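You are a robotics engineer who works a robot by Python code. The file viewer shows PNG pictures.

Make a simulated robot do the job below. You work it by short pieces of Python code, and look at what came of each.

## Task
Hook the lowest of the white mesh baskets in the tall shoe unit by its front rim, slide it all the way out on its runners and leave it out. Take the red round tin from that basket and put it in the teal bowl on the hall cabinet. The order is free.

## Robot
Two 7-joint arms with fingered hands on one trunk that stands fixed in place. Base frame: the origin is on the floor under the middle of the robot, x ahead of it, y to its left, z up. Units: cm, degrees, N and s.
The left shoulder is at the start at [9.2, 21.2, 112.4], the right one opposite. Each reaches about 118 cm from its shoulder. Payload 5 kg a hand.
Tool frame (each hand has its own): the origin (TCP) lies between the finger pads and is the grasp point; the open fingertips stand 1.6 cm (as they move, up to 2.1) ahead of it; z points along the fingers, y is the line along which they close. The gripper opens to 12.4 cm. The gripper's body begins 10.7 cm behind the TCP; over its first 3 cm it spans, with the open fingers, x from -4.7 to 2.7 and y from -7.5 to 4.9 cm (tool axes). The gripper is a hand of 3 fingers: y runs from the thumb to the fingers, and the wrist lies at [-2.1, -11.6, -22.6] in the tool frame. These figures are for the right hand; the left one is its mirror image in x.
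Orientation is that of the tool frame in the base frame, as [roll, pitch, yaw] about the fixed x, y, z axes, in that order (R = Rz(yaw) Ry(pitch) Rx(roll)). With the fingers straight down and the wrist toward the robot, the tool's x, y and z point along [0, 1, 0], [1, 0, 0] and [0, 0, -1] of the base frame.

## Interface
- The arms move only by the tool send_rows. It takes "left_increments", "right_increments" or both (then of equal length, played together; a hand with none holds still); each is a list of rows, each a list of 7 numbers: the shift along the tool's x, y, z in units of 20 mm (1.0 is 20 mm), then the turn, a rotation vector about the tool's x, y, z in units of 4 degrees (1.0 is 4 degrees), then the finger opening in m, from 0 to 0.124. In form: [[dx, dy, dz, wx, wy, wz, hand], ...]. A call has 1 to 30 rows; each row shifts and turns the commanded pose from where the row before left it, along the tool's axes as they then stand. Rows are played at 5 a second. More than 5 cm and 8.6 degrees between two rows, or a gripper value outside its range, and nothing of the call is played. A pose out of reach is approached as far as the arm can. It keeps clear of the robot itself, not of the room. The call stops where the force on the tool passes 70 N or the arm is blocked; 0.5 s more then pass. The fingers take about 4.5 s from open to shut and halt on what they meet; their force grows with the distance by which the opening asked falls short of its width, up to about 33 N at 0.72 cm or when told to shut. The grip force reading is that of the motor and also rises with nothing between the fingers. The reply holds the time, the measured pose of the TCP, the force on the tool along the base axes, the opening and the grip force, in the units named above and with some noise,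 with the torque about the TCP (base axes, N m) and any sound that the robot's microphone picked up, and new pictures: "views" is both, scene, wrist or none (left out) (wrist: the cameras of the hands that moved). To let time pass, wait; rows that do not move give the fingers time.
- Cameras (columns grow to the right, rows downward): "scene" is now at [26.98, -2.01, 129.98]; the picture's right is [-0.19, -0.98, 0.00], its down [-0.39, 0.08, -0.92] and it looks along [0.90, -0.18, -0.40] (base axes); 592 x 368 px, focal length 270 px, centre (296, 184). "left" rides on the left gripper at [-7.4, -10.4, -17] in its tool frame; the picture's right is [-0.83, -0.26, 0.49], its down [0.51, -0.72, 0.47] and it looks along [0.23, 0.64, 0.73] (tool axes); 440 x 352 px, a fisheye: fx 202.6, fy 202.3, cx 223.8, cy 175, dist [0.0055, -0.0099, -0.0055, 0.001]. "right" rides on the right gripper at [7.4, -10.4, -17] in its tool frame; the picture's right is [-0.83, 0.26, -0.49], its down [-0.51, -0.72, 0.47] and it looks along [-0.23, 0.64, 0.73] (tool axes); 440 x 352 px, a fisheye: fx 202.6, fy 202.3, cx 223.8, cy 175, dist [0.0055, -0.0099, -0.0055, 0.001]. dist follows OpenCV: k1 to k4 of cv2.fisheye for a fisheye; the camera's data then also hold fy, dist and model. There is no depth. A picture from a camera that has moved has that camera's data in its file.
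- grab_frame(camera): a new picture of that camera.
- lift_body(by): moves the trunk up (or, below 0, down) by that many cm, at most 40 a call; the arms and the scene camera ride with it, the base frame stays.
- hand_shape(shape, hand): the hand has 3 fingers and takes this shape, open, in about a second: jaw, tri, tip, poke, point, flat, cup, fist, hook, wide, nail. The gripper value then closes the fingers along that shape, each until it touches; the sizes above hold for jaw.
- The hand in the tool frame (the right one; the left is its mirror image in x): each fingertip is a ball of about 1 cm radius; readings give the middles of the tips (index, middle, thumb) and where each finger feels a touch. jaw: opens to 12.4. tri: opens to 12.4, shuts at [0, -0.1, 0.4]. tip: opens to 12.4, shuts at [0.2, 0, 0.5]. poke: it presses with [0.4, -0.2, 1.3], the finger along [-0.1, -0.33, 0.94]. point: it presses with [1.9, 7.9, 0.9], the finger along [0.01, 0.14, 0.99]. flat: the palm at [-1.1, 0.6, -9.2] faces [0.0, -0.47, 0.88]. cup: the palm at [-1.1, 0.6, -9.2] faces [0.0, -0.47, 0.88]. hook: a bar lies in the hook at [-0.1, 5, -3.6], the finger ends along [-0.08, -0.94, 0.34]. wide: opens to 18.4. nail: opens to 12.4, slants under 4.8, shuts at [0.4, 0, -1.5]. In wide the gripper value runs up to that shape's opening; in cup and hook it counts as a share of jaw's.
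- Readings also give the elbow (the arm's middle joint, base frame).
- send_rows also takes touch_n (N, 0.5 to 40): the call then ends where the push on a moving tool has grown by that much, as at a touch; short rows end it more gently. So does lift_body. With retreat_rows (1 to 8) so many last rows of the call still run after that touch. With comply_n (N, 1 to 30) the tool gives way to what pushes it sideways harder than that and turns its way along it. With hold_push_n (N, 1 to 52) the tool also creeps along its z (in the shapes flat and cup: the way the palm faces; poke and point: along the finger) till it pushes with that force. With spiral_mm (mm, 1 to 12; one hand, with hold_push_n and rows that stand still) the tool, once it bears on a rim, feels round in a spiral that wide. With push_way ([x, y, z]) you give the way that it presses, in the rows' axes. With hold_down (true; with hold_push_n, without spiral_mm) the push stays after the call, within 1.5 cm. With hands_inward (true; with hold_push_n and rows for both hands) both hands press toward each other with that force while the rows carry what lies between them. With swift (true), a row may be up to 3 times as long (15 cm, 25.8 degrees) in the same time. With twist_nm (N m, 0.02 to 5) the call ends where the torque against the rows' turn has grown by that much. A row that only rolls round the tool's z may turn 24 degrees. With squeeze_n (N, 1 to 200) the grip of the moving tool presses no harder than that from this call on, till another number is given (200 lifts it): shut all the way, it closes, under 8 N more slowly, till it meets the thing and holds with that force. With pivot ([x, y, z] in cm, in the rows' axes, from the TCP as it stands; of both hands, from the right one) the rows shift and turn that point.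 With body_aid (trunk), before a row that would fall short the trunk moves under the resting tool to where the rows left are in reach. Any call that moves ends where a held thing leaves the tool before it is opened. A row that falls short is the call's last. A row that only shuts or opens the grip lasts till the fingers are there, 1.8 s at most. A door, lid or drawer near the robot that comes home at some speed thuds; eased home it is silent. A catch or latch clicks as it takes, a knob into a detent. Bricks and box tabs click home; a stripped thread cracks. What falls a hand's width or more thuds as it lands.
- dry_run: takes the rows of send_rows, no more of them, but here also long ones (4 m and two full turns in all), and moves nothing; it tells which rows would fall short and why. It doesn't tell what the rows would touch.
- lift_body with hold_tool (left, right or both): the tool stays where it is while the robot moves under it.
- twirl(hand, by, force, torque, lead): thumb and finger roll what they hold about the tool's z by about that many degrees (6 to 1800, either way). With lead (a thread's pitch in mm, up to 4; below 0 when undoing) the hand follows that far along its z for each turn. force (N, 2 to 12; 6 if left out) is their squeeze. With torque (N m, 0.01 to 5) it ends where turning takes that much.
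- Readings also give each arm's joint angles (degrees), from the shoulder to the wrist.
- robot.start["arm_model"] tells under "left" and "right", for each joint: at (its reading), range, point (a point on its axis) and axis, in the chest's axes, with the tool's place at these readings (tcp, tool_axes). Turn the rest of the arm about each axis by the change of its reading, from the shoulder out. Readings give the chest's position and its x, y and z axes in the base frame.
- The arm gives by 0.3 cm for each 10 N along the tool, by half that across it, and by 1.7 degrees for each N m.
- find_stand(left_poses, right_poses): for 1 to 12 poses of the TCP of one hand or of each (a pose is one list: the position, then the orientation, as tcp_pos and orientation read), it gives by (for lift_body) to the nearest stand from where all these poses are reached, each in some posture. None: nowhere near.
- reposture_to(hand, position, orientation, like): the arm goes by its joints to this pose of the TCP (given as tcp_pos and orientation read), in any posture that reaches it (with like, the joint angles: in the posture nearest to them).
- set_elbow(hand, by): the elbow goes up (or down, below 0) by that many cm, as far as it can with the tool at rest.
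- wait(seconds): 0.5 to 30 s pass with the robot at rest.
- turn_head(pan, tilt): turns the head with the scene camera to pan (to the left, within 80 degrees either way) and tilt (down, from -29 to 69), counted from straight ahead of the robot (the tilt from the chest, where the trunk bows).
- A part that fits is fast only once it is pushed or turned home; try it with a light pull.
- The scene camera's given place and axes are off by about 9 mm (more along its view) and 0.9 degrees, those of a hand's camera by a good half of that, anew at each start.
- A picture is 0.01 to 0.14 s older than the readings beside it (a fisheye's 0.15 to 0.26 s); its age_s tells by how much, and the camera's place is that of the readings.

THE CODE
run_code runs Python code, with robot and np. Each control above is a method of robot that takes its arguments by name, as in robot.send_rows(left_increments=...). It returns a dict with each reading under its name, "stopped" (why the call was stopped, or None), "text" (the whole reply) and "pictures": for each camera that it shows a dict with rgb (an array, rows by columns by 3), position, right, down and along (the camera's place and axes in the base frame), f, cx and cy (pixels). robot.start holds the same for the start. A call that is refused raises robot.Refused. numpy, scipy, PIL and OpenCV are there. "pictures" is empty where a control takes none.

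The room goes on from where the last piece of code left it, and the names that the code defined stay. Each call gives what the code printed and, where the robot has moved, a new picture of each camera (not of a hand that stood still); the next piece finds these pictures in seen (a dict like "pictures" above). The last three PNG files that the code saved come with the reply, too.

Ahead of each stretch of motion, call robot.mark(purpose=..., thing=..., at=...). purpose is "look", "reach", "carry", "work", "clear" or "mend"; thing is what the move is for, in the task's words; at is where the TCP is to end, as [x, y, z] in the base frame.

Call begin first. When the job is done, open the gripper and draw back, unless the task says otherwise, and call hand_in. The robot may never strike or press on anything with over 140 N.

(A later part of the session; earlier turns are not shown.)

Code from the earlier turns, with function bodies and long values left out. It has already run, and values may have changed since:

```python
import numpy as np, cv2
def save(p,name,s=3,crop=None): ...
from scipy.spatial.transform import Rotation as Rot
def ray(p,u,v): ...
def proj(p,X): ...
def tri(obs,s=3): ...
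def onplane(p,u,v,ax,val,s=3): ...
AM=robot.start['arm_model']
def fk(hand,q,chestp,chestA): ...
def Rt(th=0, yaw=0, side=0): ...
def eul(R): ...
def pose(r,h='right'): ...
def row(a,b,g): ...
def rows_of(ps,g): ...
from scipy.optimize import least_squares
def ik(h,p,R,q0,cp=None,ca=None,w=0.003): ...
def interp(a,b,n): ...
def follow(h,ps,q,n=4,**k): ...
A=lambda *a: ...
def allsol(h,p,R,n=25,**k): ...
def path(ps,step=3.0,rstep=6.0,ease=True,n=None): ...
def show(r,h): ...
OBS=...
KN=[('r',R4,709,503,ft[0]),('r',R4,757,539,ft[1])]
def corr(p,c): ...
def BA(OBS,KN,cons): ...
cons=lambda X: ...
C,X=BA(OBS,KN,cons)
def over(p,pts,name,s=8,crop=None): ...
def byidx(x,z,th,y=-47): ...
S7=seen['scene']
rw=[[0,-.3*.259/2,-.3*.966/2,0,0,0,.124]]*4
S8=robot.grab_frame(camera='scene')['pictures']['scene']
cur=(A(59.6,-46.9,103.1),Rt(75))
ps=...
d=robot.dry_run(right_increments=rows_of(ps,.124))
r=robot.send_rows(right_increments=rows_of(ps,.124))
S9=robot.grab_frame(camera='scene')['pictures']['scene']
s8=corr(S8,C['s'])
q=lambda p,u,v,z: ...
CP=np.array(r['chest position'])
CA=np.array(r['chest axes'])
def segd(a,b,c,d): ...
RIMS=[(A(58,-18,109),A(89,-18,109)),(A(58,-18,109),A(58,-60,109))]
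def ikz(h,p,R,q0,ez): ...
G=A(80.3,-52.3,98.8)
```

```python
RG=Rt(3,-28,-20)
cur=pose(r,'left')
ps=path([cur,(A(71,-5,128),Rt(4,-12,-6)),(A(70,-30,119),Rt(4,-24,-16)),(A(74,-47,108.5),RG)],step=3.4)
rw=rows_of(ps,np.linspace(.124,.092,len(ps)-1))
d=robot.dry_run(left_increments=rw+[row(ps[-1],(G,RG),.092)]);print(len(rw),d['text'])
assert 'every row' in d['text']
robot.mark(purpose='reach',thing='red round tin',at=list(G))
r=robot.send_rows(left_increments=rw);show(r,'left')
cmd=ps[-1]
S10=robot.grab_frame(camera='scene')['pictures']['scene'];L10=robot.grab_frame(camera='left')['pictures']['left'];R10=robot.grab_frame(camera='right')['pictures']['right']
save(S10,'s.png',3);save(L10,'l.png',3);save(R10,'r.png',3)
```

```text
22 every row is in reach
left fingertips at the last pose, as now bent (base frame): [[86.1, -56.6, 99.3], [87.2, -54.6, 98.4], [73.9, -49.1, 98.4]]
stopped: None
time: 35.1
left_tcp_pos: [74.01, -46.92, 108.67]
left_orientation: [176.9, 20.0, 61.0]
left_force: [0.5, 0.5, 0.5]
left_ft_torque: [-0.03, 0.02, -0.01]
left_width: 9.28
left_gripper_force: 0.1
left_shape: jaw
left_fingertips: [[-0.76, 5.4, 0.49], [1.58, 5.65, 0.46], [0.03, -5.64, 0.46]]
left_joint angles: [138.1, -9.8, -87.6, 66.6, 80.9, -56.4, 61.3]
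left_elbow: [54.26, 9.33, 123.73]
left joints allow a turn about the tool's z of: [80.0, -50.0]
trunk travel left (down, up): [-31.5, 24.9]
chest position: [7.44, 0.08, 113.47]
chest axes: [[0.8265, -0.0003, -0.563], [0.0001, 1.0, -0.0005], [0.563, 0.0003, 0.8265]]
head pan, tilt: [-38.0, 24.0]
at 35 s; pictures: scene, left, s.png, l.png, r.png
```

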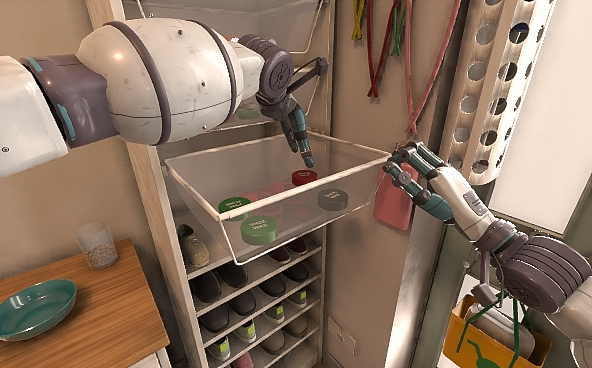

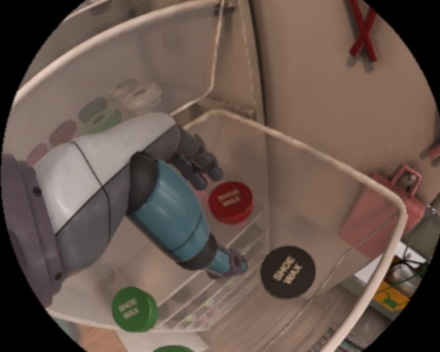

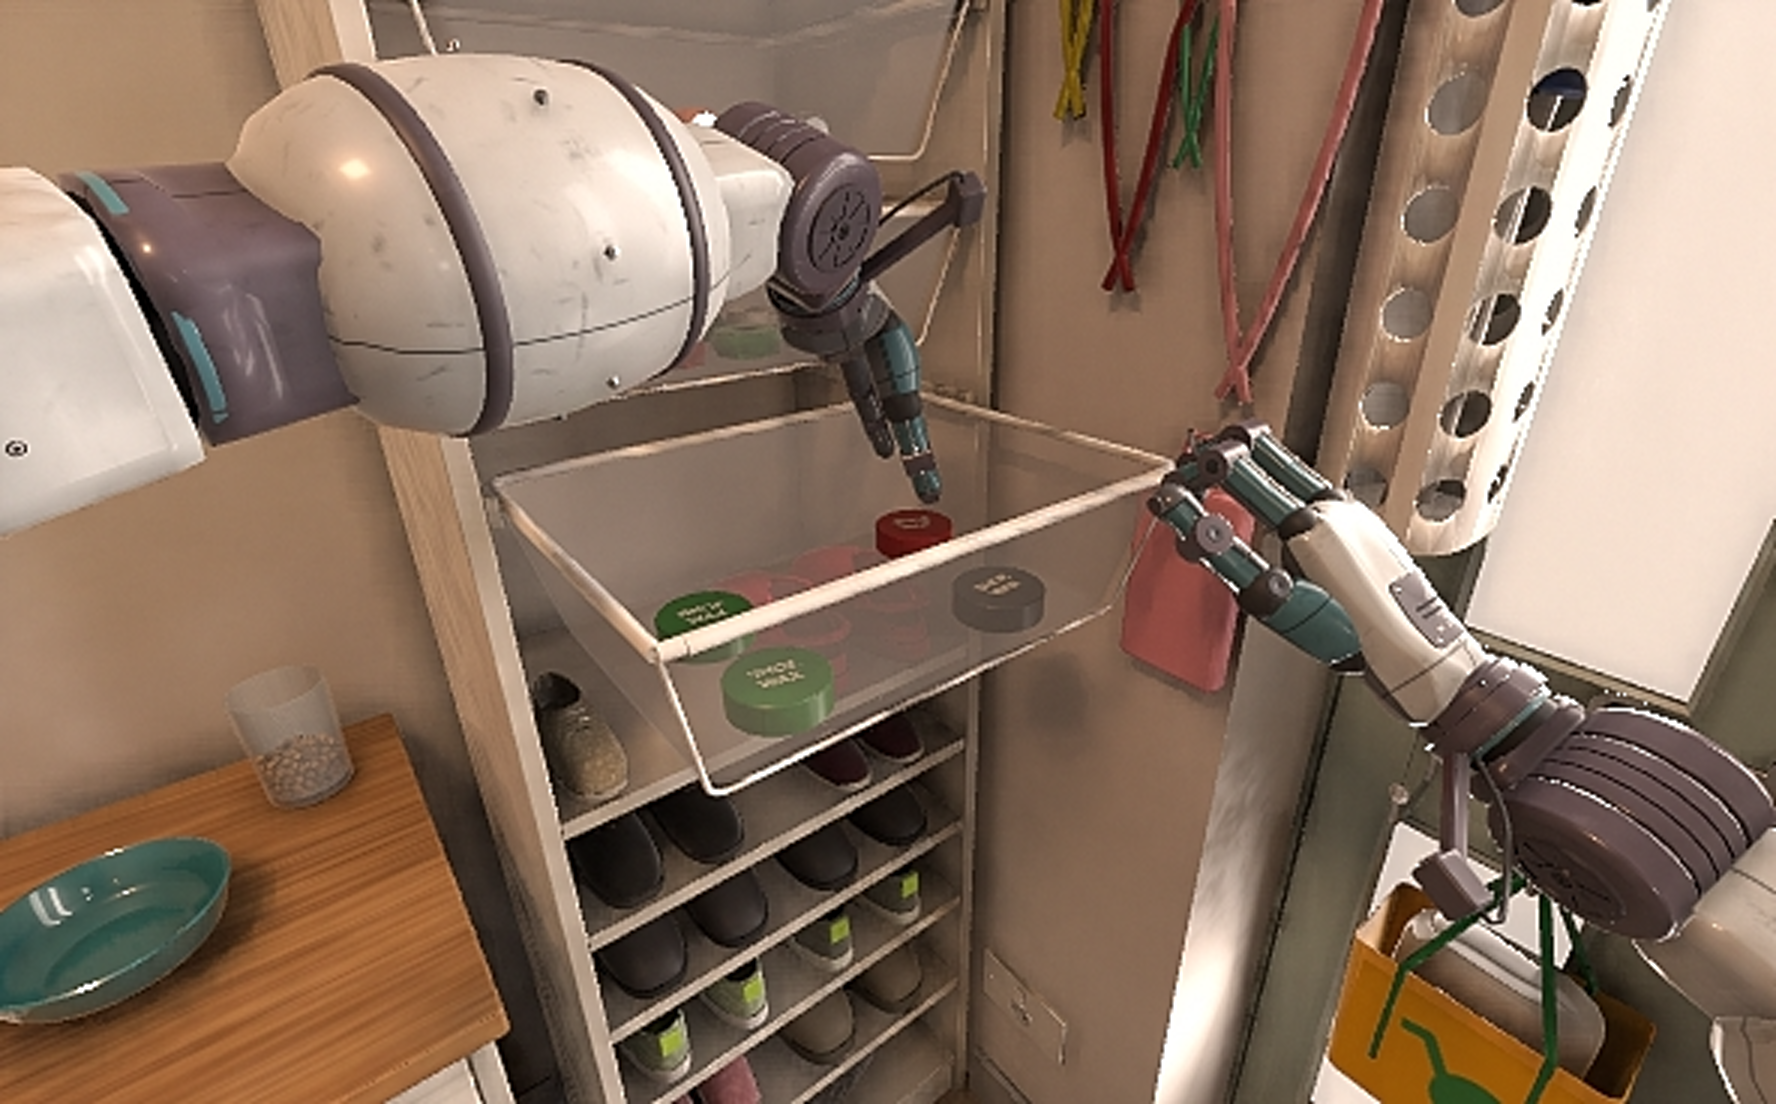

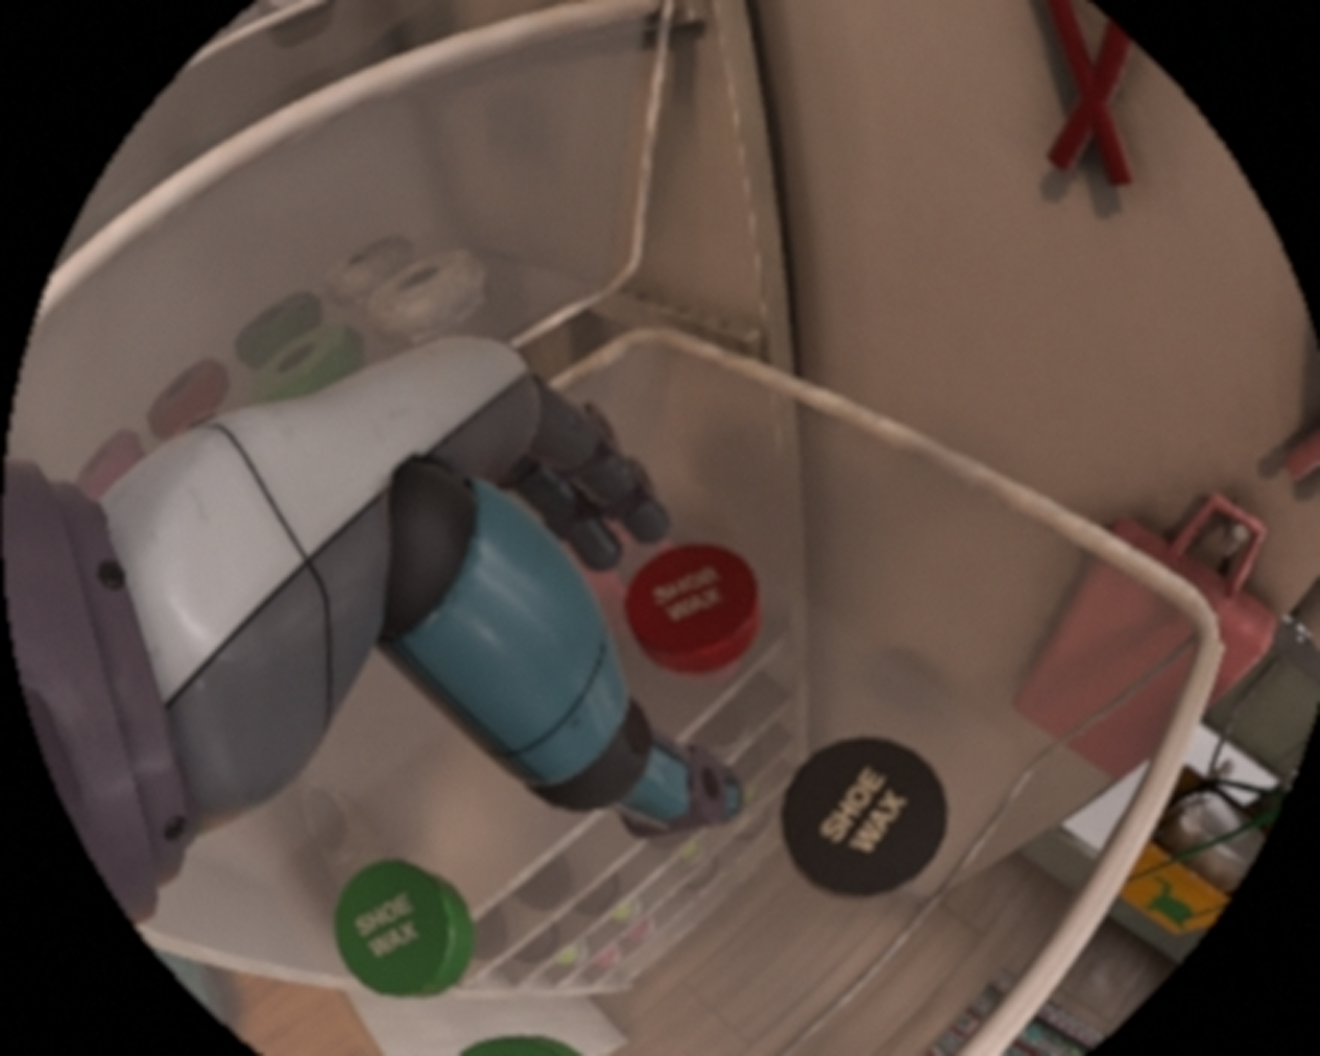

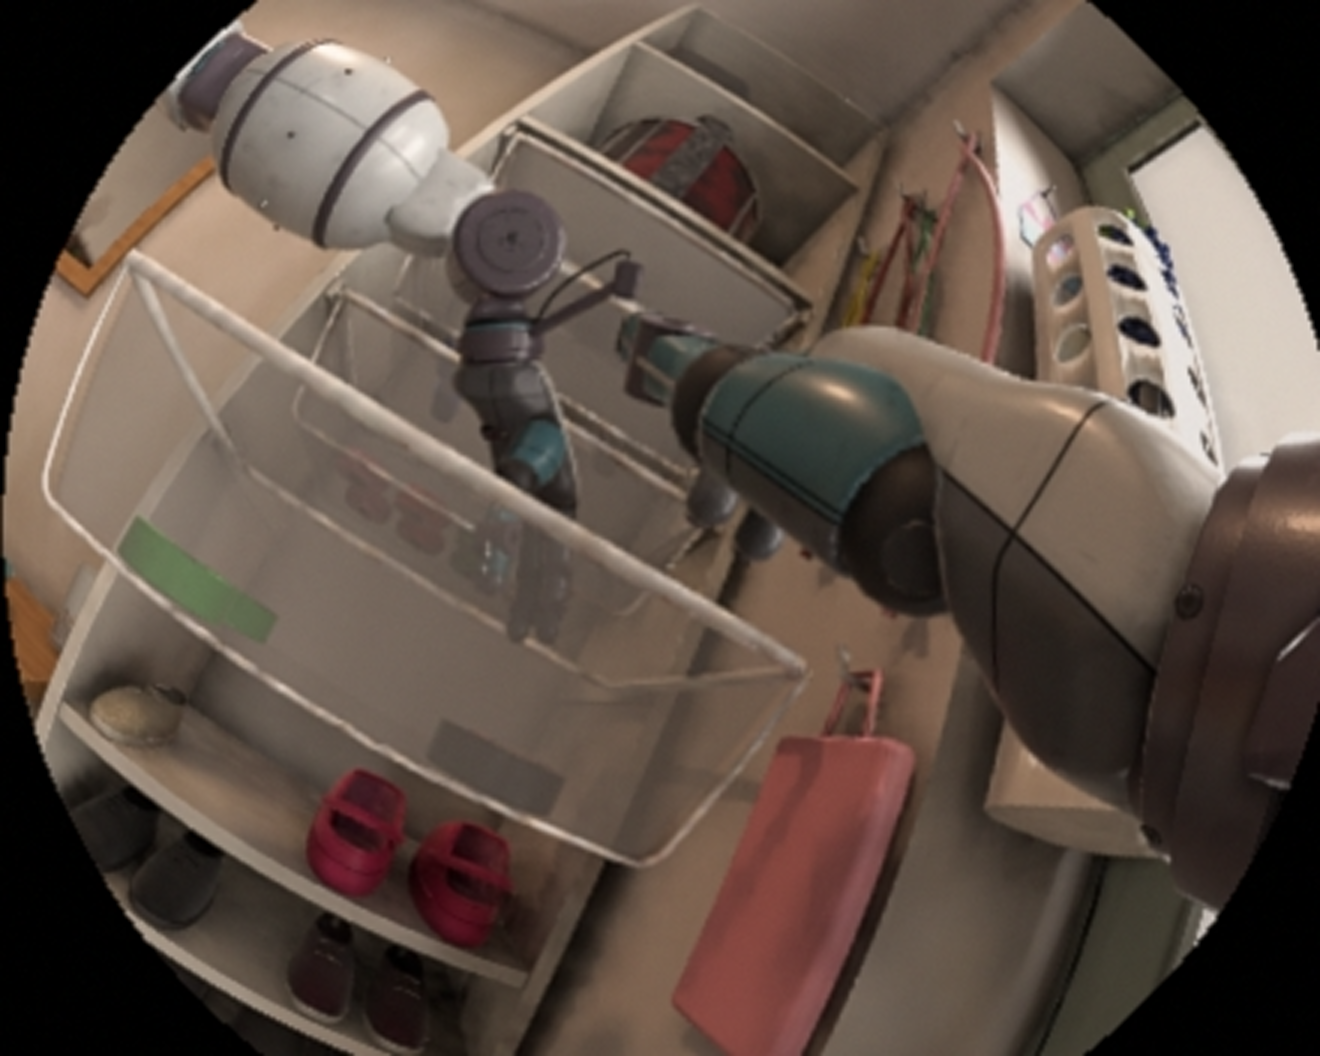

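```python
pl,Rl=pose(r,'left');fl=np.array(r['left_fingertips'])@Rl.T+pl
O2=dict(OBS)
O2['b2R']=OBS['b2R']+[('l',L10,635,272)]
O2['redb']=OBS['redb']+[('l',L10,1092,103)]
O2.update(red=[('s',S10,914,523),('l',L10,691,599)],black=[('s',S10,999,587),('l',L10,866,816)],
 oFR=[('s',S10,1172,468),('l',L10,1212,622),('r',R10,803,670)],
 oFL=[('s',S10,655,654),('r',R10,134,260)],
 oBR=[('s',S9,921,396),('l',L10,650,332),('r',R10,607,686)],
 oBL=[('s',S10,497,484),('r',R10,243,470)],
 ob=[('s',S10,713,795),('r',R10,46,495)],
 pinkc=[('s',S10,1121,649),('l',L10,1015,705),('r',R10,674,1001)])
KN2=KN+[('l',L10,648,520,fl[0]),('l',L10,598,548,fl[1]),('s',S10,928,484,fl[2]),('r',R10,548,624,fl[0]),('r',R10,518,627,fl[1])]
cons2=lambda X:np.r_[cons(X),np.array([X[k][2]-X['rimL'][2] for k in('oFR','oFL','oBR','oBL')]+[X['red'][2]-X['black'][2],X['ob'][2]-X['b1L'][2],X['oBR'][0]-X['oBL'][0],X['oBR'][1]-X['oFR'][1]])/.15]
C3,X3=BA(O2,KN2,cons2);print(C3)
for k,v in X3.items():print(k,v)
l10=corr(L10,C3['l'])
circ=lambda c,rad,dz=0:[c+A(rad*np.cos(a),rad*np.sin(a),dz) for a in np.linspace(0,6.28,24)]
over(l10,circ(X3['red'],3.7)+circ(X3['red'],3.7,-2.4)[8:17]+list(fl),'l.png',8,(180,140,300,290))
over(corr(S10,C3['s']),circ(X3['red'],3.7)+circ(X3['black'],3.7)+circ(X3['black'],3.7,-2.4)+list(fl),'s.png',12,(270,130,360,220))
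```

```text
rms 0.6269229088000802
{'s': array([ 0.46,  0.63, -0.12, -0.44, -0.52,  0.84]), 'r': array([ 0.28,  0.6 , -0.48, -0.16, -0.34,  0.2 ]), 'l': array([-0.01,  0.62,  0.16,  0.01, -0.1 , -0.3 ])}
rimL [ 82.76 -17.71 109.01]
rimR [ 83.06 -60.33 108.9 ]
rim2L [ 82.78 -17.74 127.17]
b2L [ 85.55 -20.85 115.08]
b2R [ 85.39 -57.39 115.06]
b1L [ 85.59 -20.91  96.76]
b1R [ 85.42 -57.39  96.82]
bowl [93.   12.98 81.86]
cabFR [71.09 -7.99 77.45]
cabBR [115.71  -7.76  77.5 ]
redb [ 68.02 -64.26 123.48]
orange [81.29 29.51 79.26]
red [ 80.1  -52.29  99.43]
black [ 65.6 -49.2  99.4]
oFR [ 57.89 -59.94 109.05]
oFL [ 57.64 -17.79 109.06]
oBR [ 89.06 -59.92 109.08]
oBL [ 89.03 -18.36 108.98]
ob [ 60.57 -20.87  96.78]
pinkc [ 63.09 -63.78  89.04]
at 35 s; pictures: l.png, s.png
```

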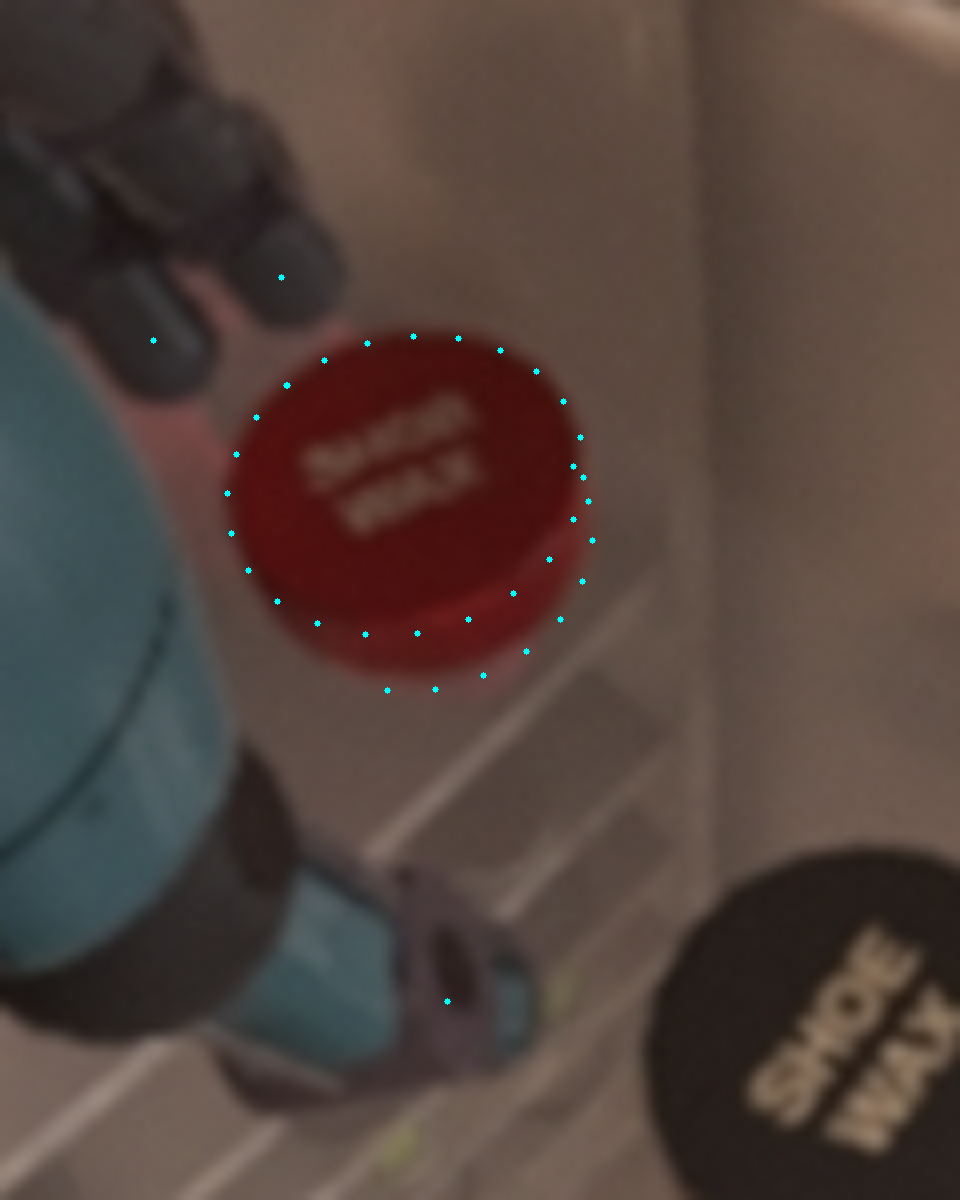

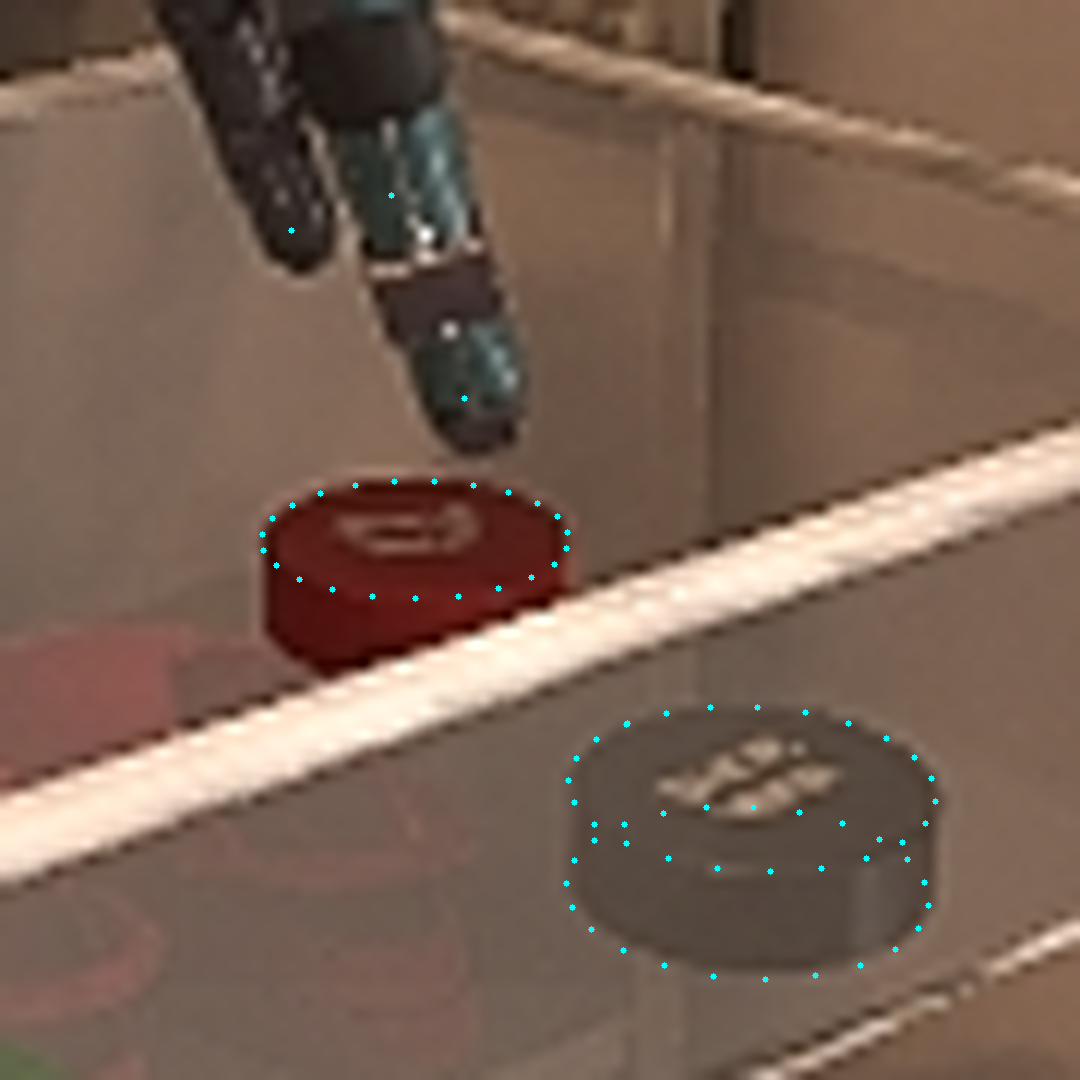

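```python
RG=Rt(3,-35,-20); TIN=A(80.35,-52.25,99.4)
G=A(79.95,-51.95,98.95)
ps=path([cmd,(A(76.3,-49,104.5),Rt(3,-32,-20)),(A(79,-51.2,102.3),RG),(A(79.9,-51.9,101.5),RG)],step=1.5)
rw=rows_of(ps,.092)
d=robot.dry_run(left_increments=rw+[row(ps[-1],(G,RG),.092)]);print(len(rw),d['text'])
assert 'every row' in d['text']
robot.mark(purpose='reach',thing='red round tin',at=list(G))
r=robot.send_rows(left_increments=rw);show(r,'left');cmd=ps[-1]
def look():
    global Sx,Lx,Rx,fl
    Sx=robot.grab_frame(camera='scene')['pictures']['scene'];Lx=robot.grab_frame(camera='left')['pictures']['left'];Rx=robot.grab_frame(camera='right')['pictures']['right']
    pl,Rl=pose(r,'left');fl=np.array(r['left_fingertips'])@Rl.T+pl;print('tips',fl)
    pts=fk('left',r['left_joint angles'],np.array(r['chest position']),r['chest axes'])[0];print('forearm-rim',min(segd(pts[4],pts[5],*s) for s in RIMS))
look()
over(corr(Lx,C3['l']),circ(TIN,3.75)+list(fl),'l.png',5,(130,70,350,300));save(Rx,'r.png',3);save(Sx,'s.png',3)
```

```text
9 every row is in reach
left fingertips at the last pose, as now bent (base frame): [[84.0, -56.0, 99.3], [85.4, -54.2, 98.5], [75.3, -48.9, 98.5]]
stopped: None
time: 37.5
left_tcp_pos: [79.81, -51.92, 101.71]
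left_orientation: [176.8, 20.0, 54.0]
left_force: [0.8, -0.3, -0.1]
left_ft_torque: [0.0, 0.0, -0.05]
left_width: 9.31
left_gripper_force: 0.0
left_shape: jaw
left_fingertips: [[-0.76, 5.4, 0.49], [1.58, 5.65, 0.46], [-0.08, -5.75, 0.42]]
left_joint angles: [129.4, -20.5, -85.0, 43.1, 86.0, -51.9, 36.8]
left_elbow: [52.27, 1.1, 117.12]
left joints allow a turn about the tool's z of: [30.0, -10.0]
trunk travel left (down, up): [-31.5, 24.9]
chest position: [7.55, 0.1, 113.94]
chest axes: [[0.8278, -0.0001, -0.561], [0.0, 1.0, -0.0002], [0.561, 0.0001, 0.8278]]
head pan, tilt: [-38.0, 24.0]
tips [[ 83.74 -55.73 101.79]
 [ 85.24 -54.09 101.03]
 [ 74.99 -48.82 101.04]]
forearm-rim 10.470540973132154
at 38 s; pictures: scene, left, l.png, r.png, s.png
```

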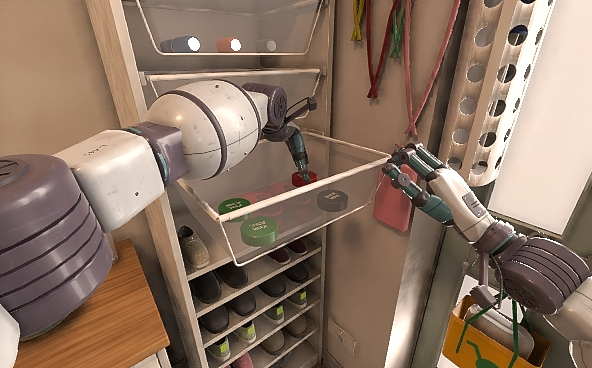

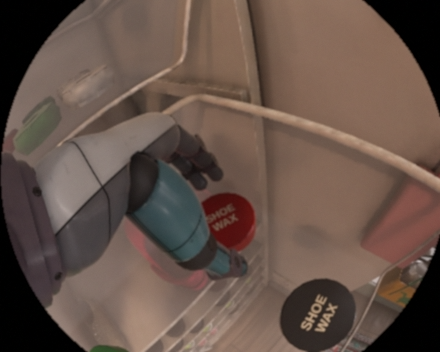

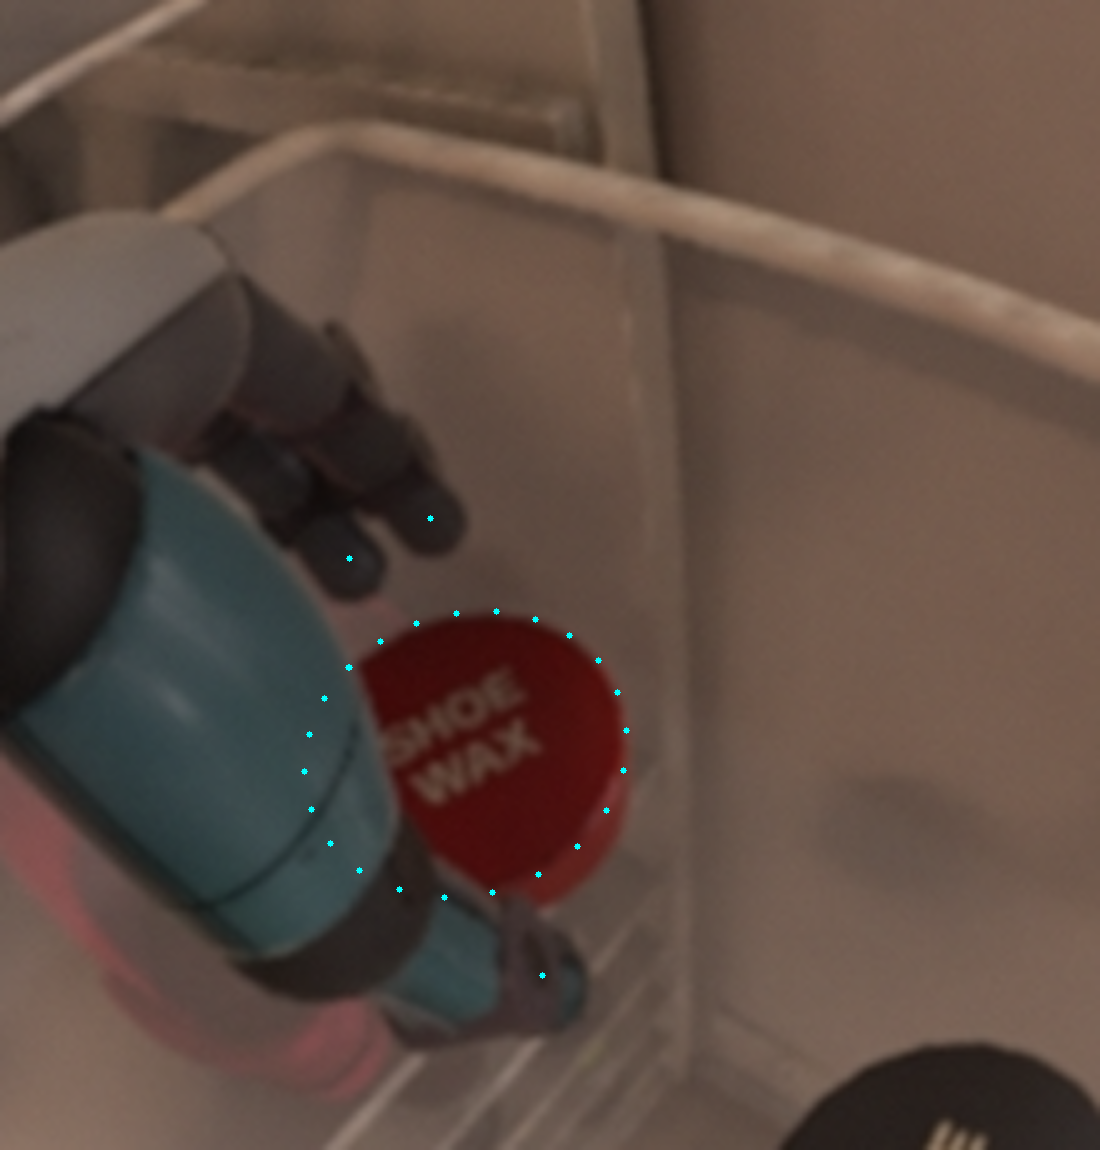

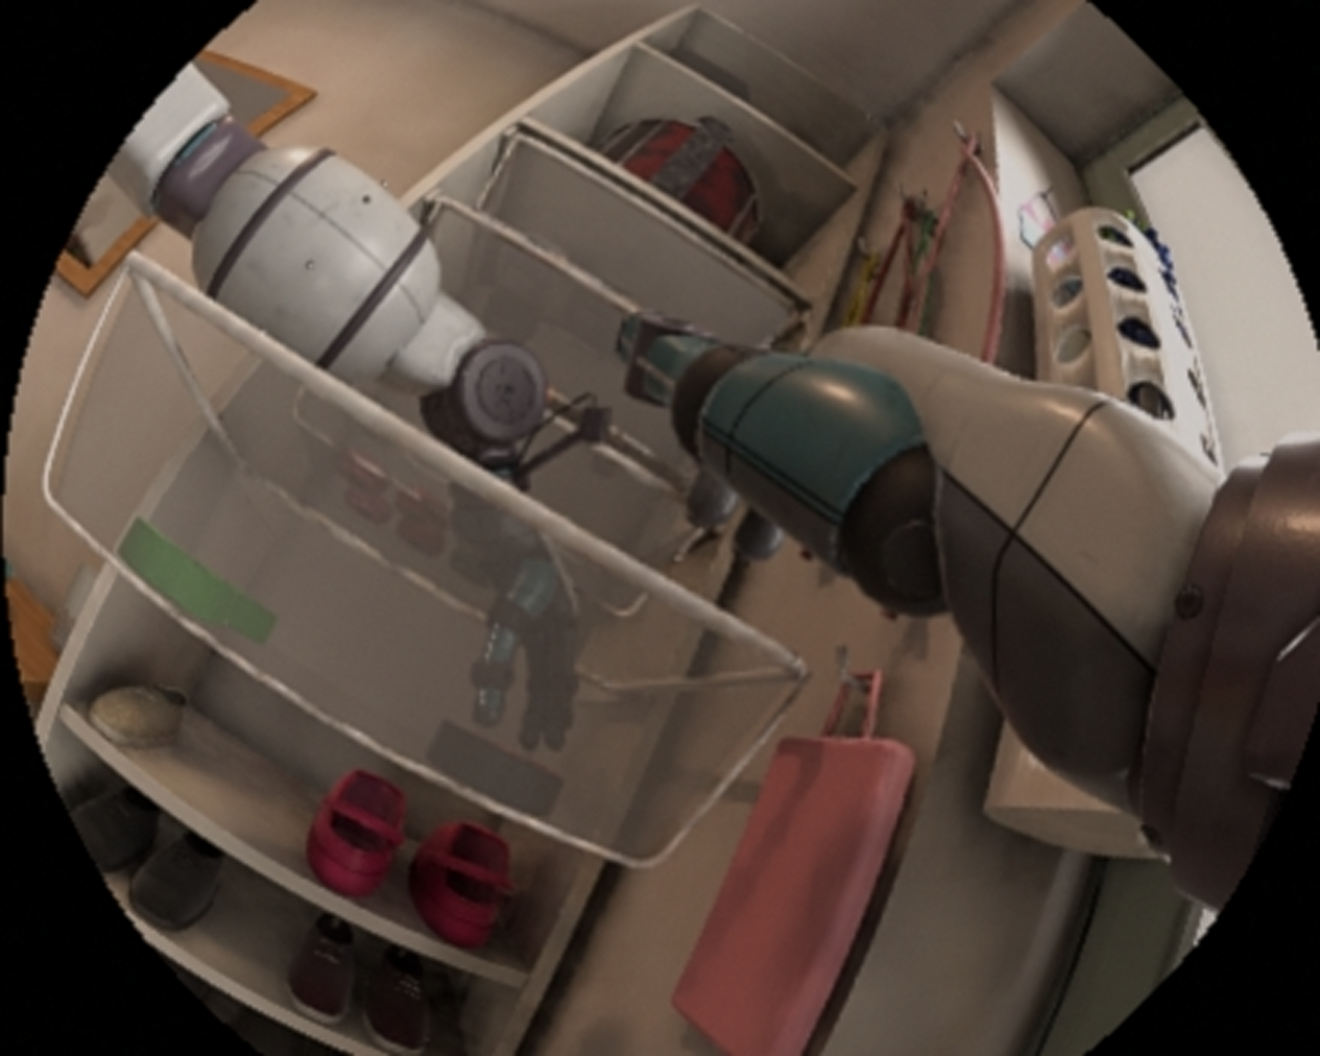

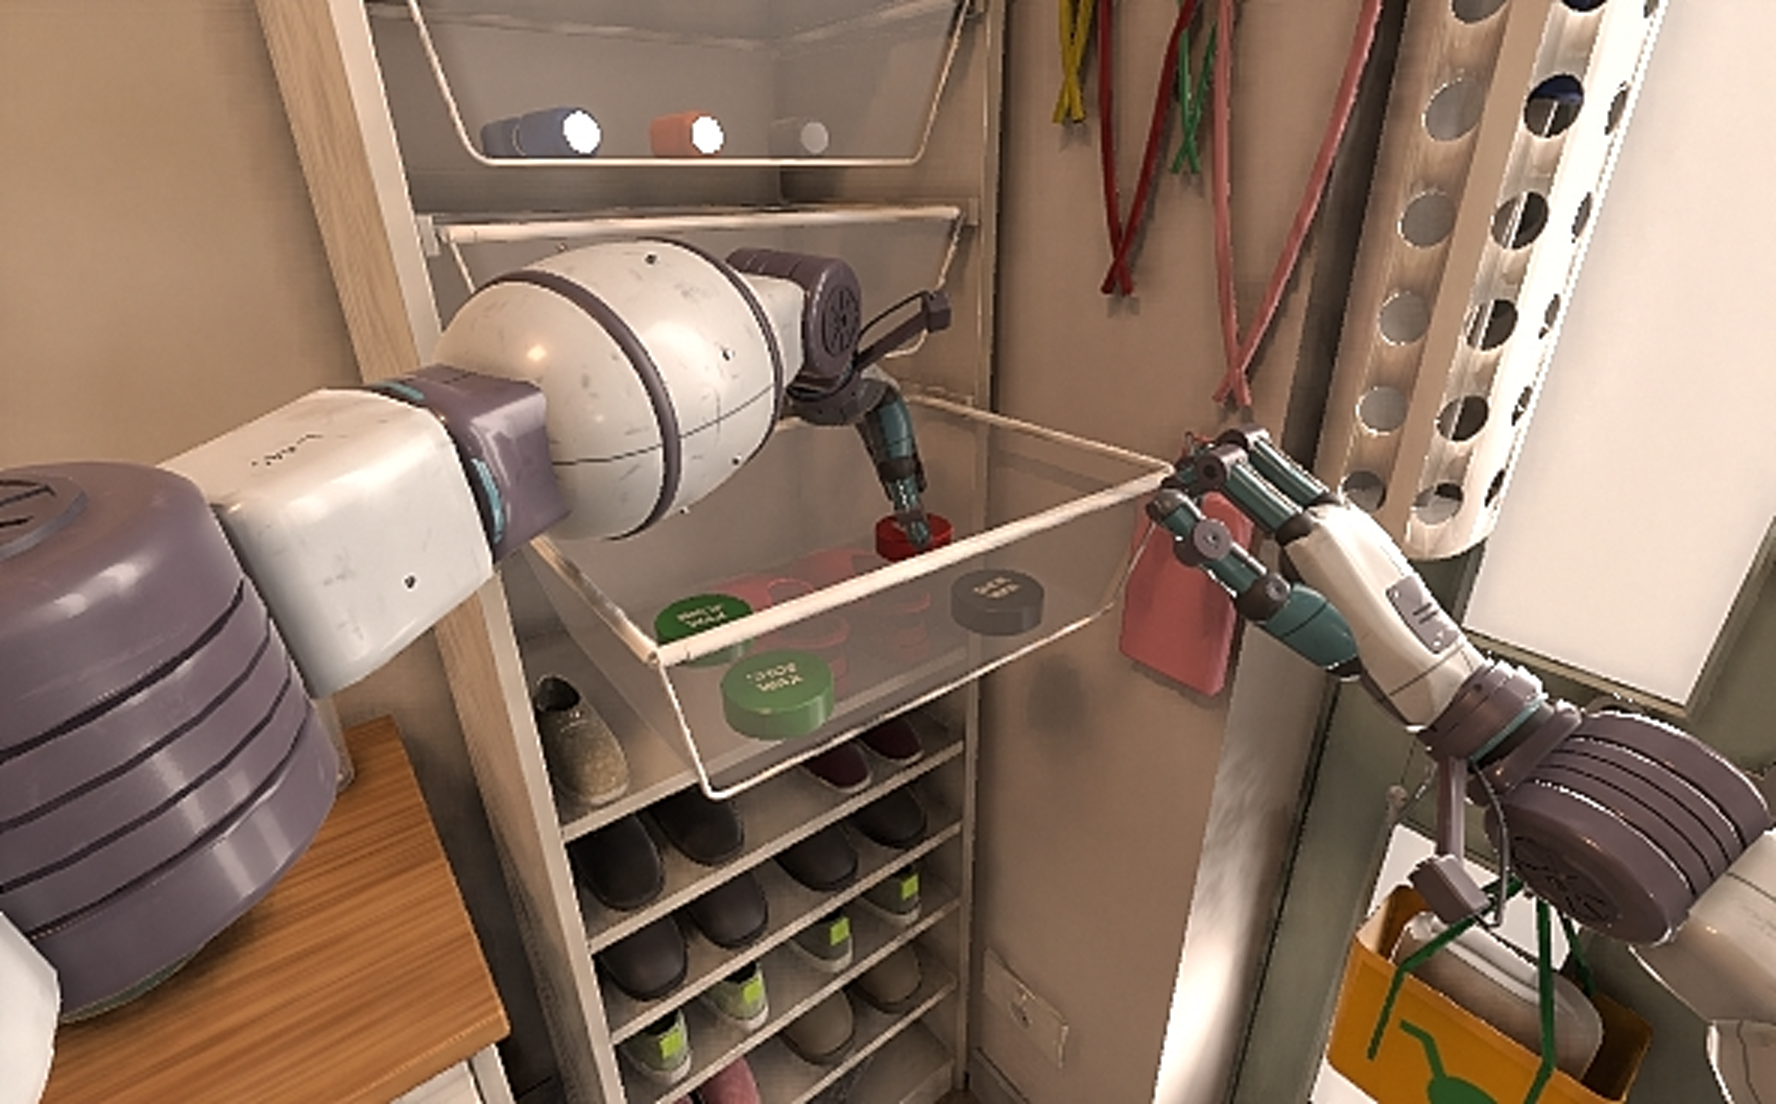

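```python
CP=np.array(r['chest position']);CA=np.array(r['chest axes'])
pts=fk('left',r['left_joint angles'],CP,CA)[0];a,b=pts[4],pts[5];u=(b-a)/np.linalg.norm(b-a)
sx=corr(Sx,C3['s'])
for px in((620,241),(640,535),(610,541)):
    o,dd=ray(sx,px[0]/3,px[1]/3);n=np.cross(u,dd);print('radius',abs((o-a)@n)/np.linalg.norm(n))
print(pts)
for ez in (115,117,119,121):
    q_,e,pp=ikz('left',G,RG,np.array(r['left_joint angles']),ez)
    print(q_.round(0),'e%.2f'%e,pp[3].round(1),'rim %.1f'%min(segd(pp[4],pp[5],*s) for s in RIMS))
```

```text
radius 6.905677825032504
radius 7.198707505492438
radius 6.624980399776897
[[  9.21  12.89 112.82]
 [  9.21  21.27 112.81]
 [ 22.59  16.24 114.05]
 [ 52.55   1.16 117.13]
 [ 61.96  -9.87 118.62]
 [ 75.12 -36.7  121.64]
 [ 77.14 -39.95 117.69]]
[127. -20. -84.  44.  83. -51.  37.] e0.00 [ 52.8   1.3 115. ] rim 7.9
[130. -20. -91.  44.  90. -48.  37.] e0.00 [ 52.7   1.4 117. ] rim 9.1
[133. -20. -98.  44.  98. -45.  37.] e0.00 [ 52.4   1.2 119. ] rim 10.3
[ 136.  -21. -105.   44.  107.  -41.   36.] e0.00 [ 51.8   0.9 121. ] rim 11.4
at 38 s; pictures: none, as the robot has not moved
```

```python
robot.mark(purpose='reach',thing='red round tin',at=list(G))
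r=robot.set_elbow(hand='left',by=4);print(r['stopped'],r['left_elbow'],r['left_tcp_pos'],r['left_orientation'])
cur=pose(r,'left');G=A(79.85,-51.95,98.95)
ps=[cur]+interp(cur,(G,cur[1]),6)
r=robot.send_rows(left_increments=rows_of(ps,.092),touch_n=4);show(r,'left');cmd=ps[-1]
look()
over(corr(Lx,C3['l']),circ(TIN,3.75)+list(fl),'l.png',5,(130,70,350,300));over(Rx,[],'r.png',8,(120,190,280,300));over(Sx,[],'s.png',6,(150,110,410,280))
```

```text
None [51.86, 0.92, 120.27] [79.93, -51.96, 101.55] [176.7, 20.1, 54.1]
stopped: None
time: 40.2
left_tcp_pos: [79.87, -51.91, 99.08]
left_orientation: [176.8, 20.0, 54.0]
left_force: [-0.4, 0.5, 0.7]
left_ft_torque: [-0.03, -0.06, -0.03]
left_width: 9.32
left_gripper_force: 0.1
left_shape: jaw
left_fingertips: [[-0.76, 5.4, 0.49], [1.46, 5.57, 0.54], [-0.08, -5.75, 0.42]]
left_touch: [-, [2.3, 8.33, -4.68], -]
left_joint angles: [131.4, -19.9, -92.9, 44.5, 92.4, -47.1, 38.0]
left_elbow: [52.47, 1.64, 117.78]
left joints allow a turn about the tool's z of: [30.0, -20.0]
trunk travel left (down, up): [-31.5, 24.9]
chest position: [7.57, 0.11, 113.42]
chest axes: [[0.8258, -0.0001, -0.564], [0.0, 1.0, -0.0001], [0.564, 0.0001, 0.8258]]
head pan, tilt: [-38.0, 24.0]
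tips [[ 83.8  -55.72  99.16]
 [ 85.15 -54.15  98.37]
 [ 75.05 -48.81  98.41]]
forearm-rim 9.44879310749382
at 40 s; pictures: scene, left, l.png, r.png, s.png
```

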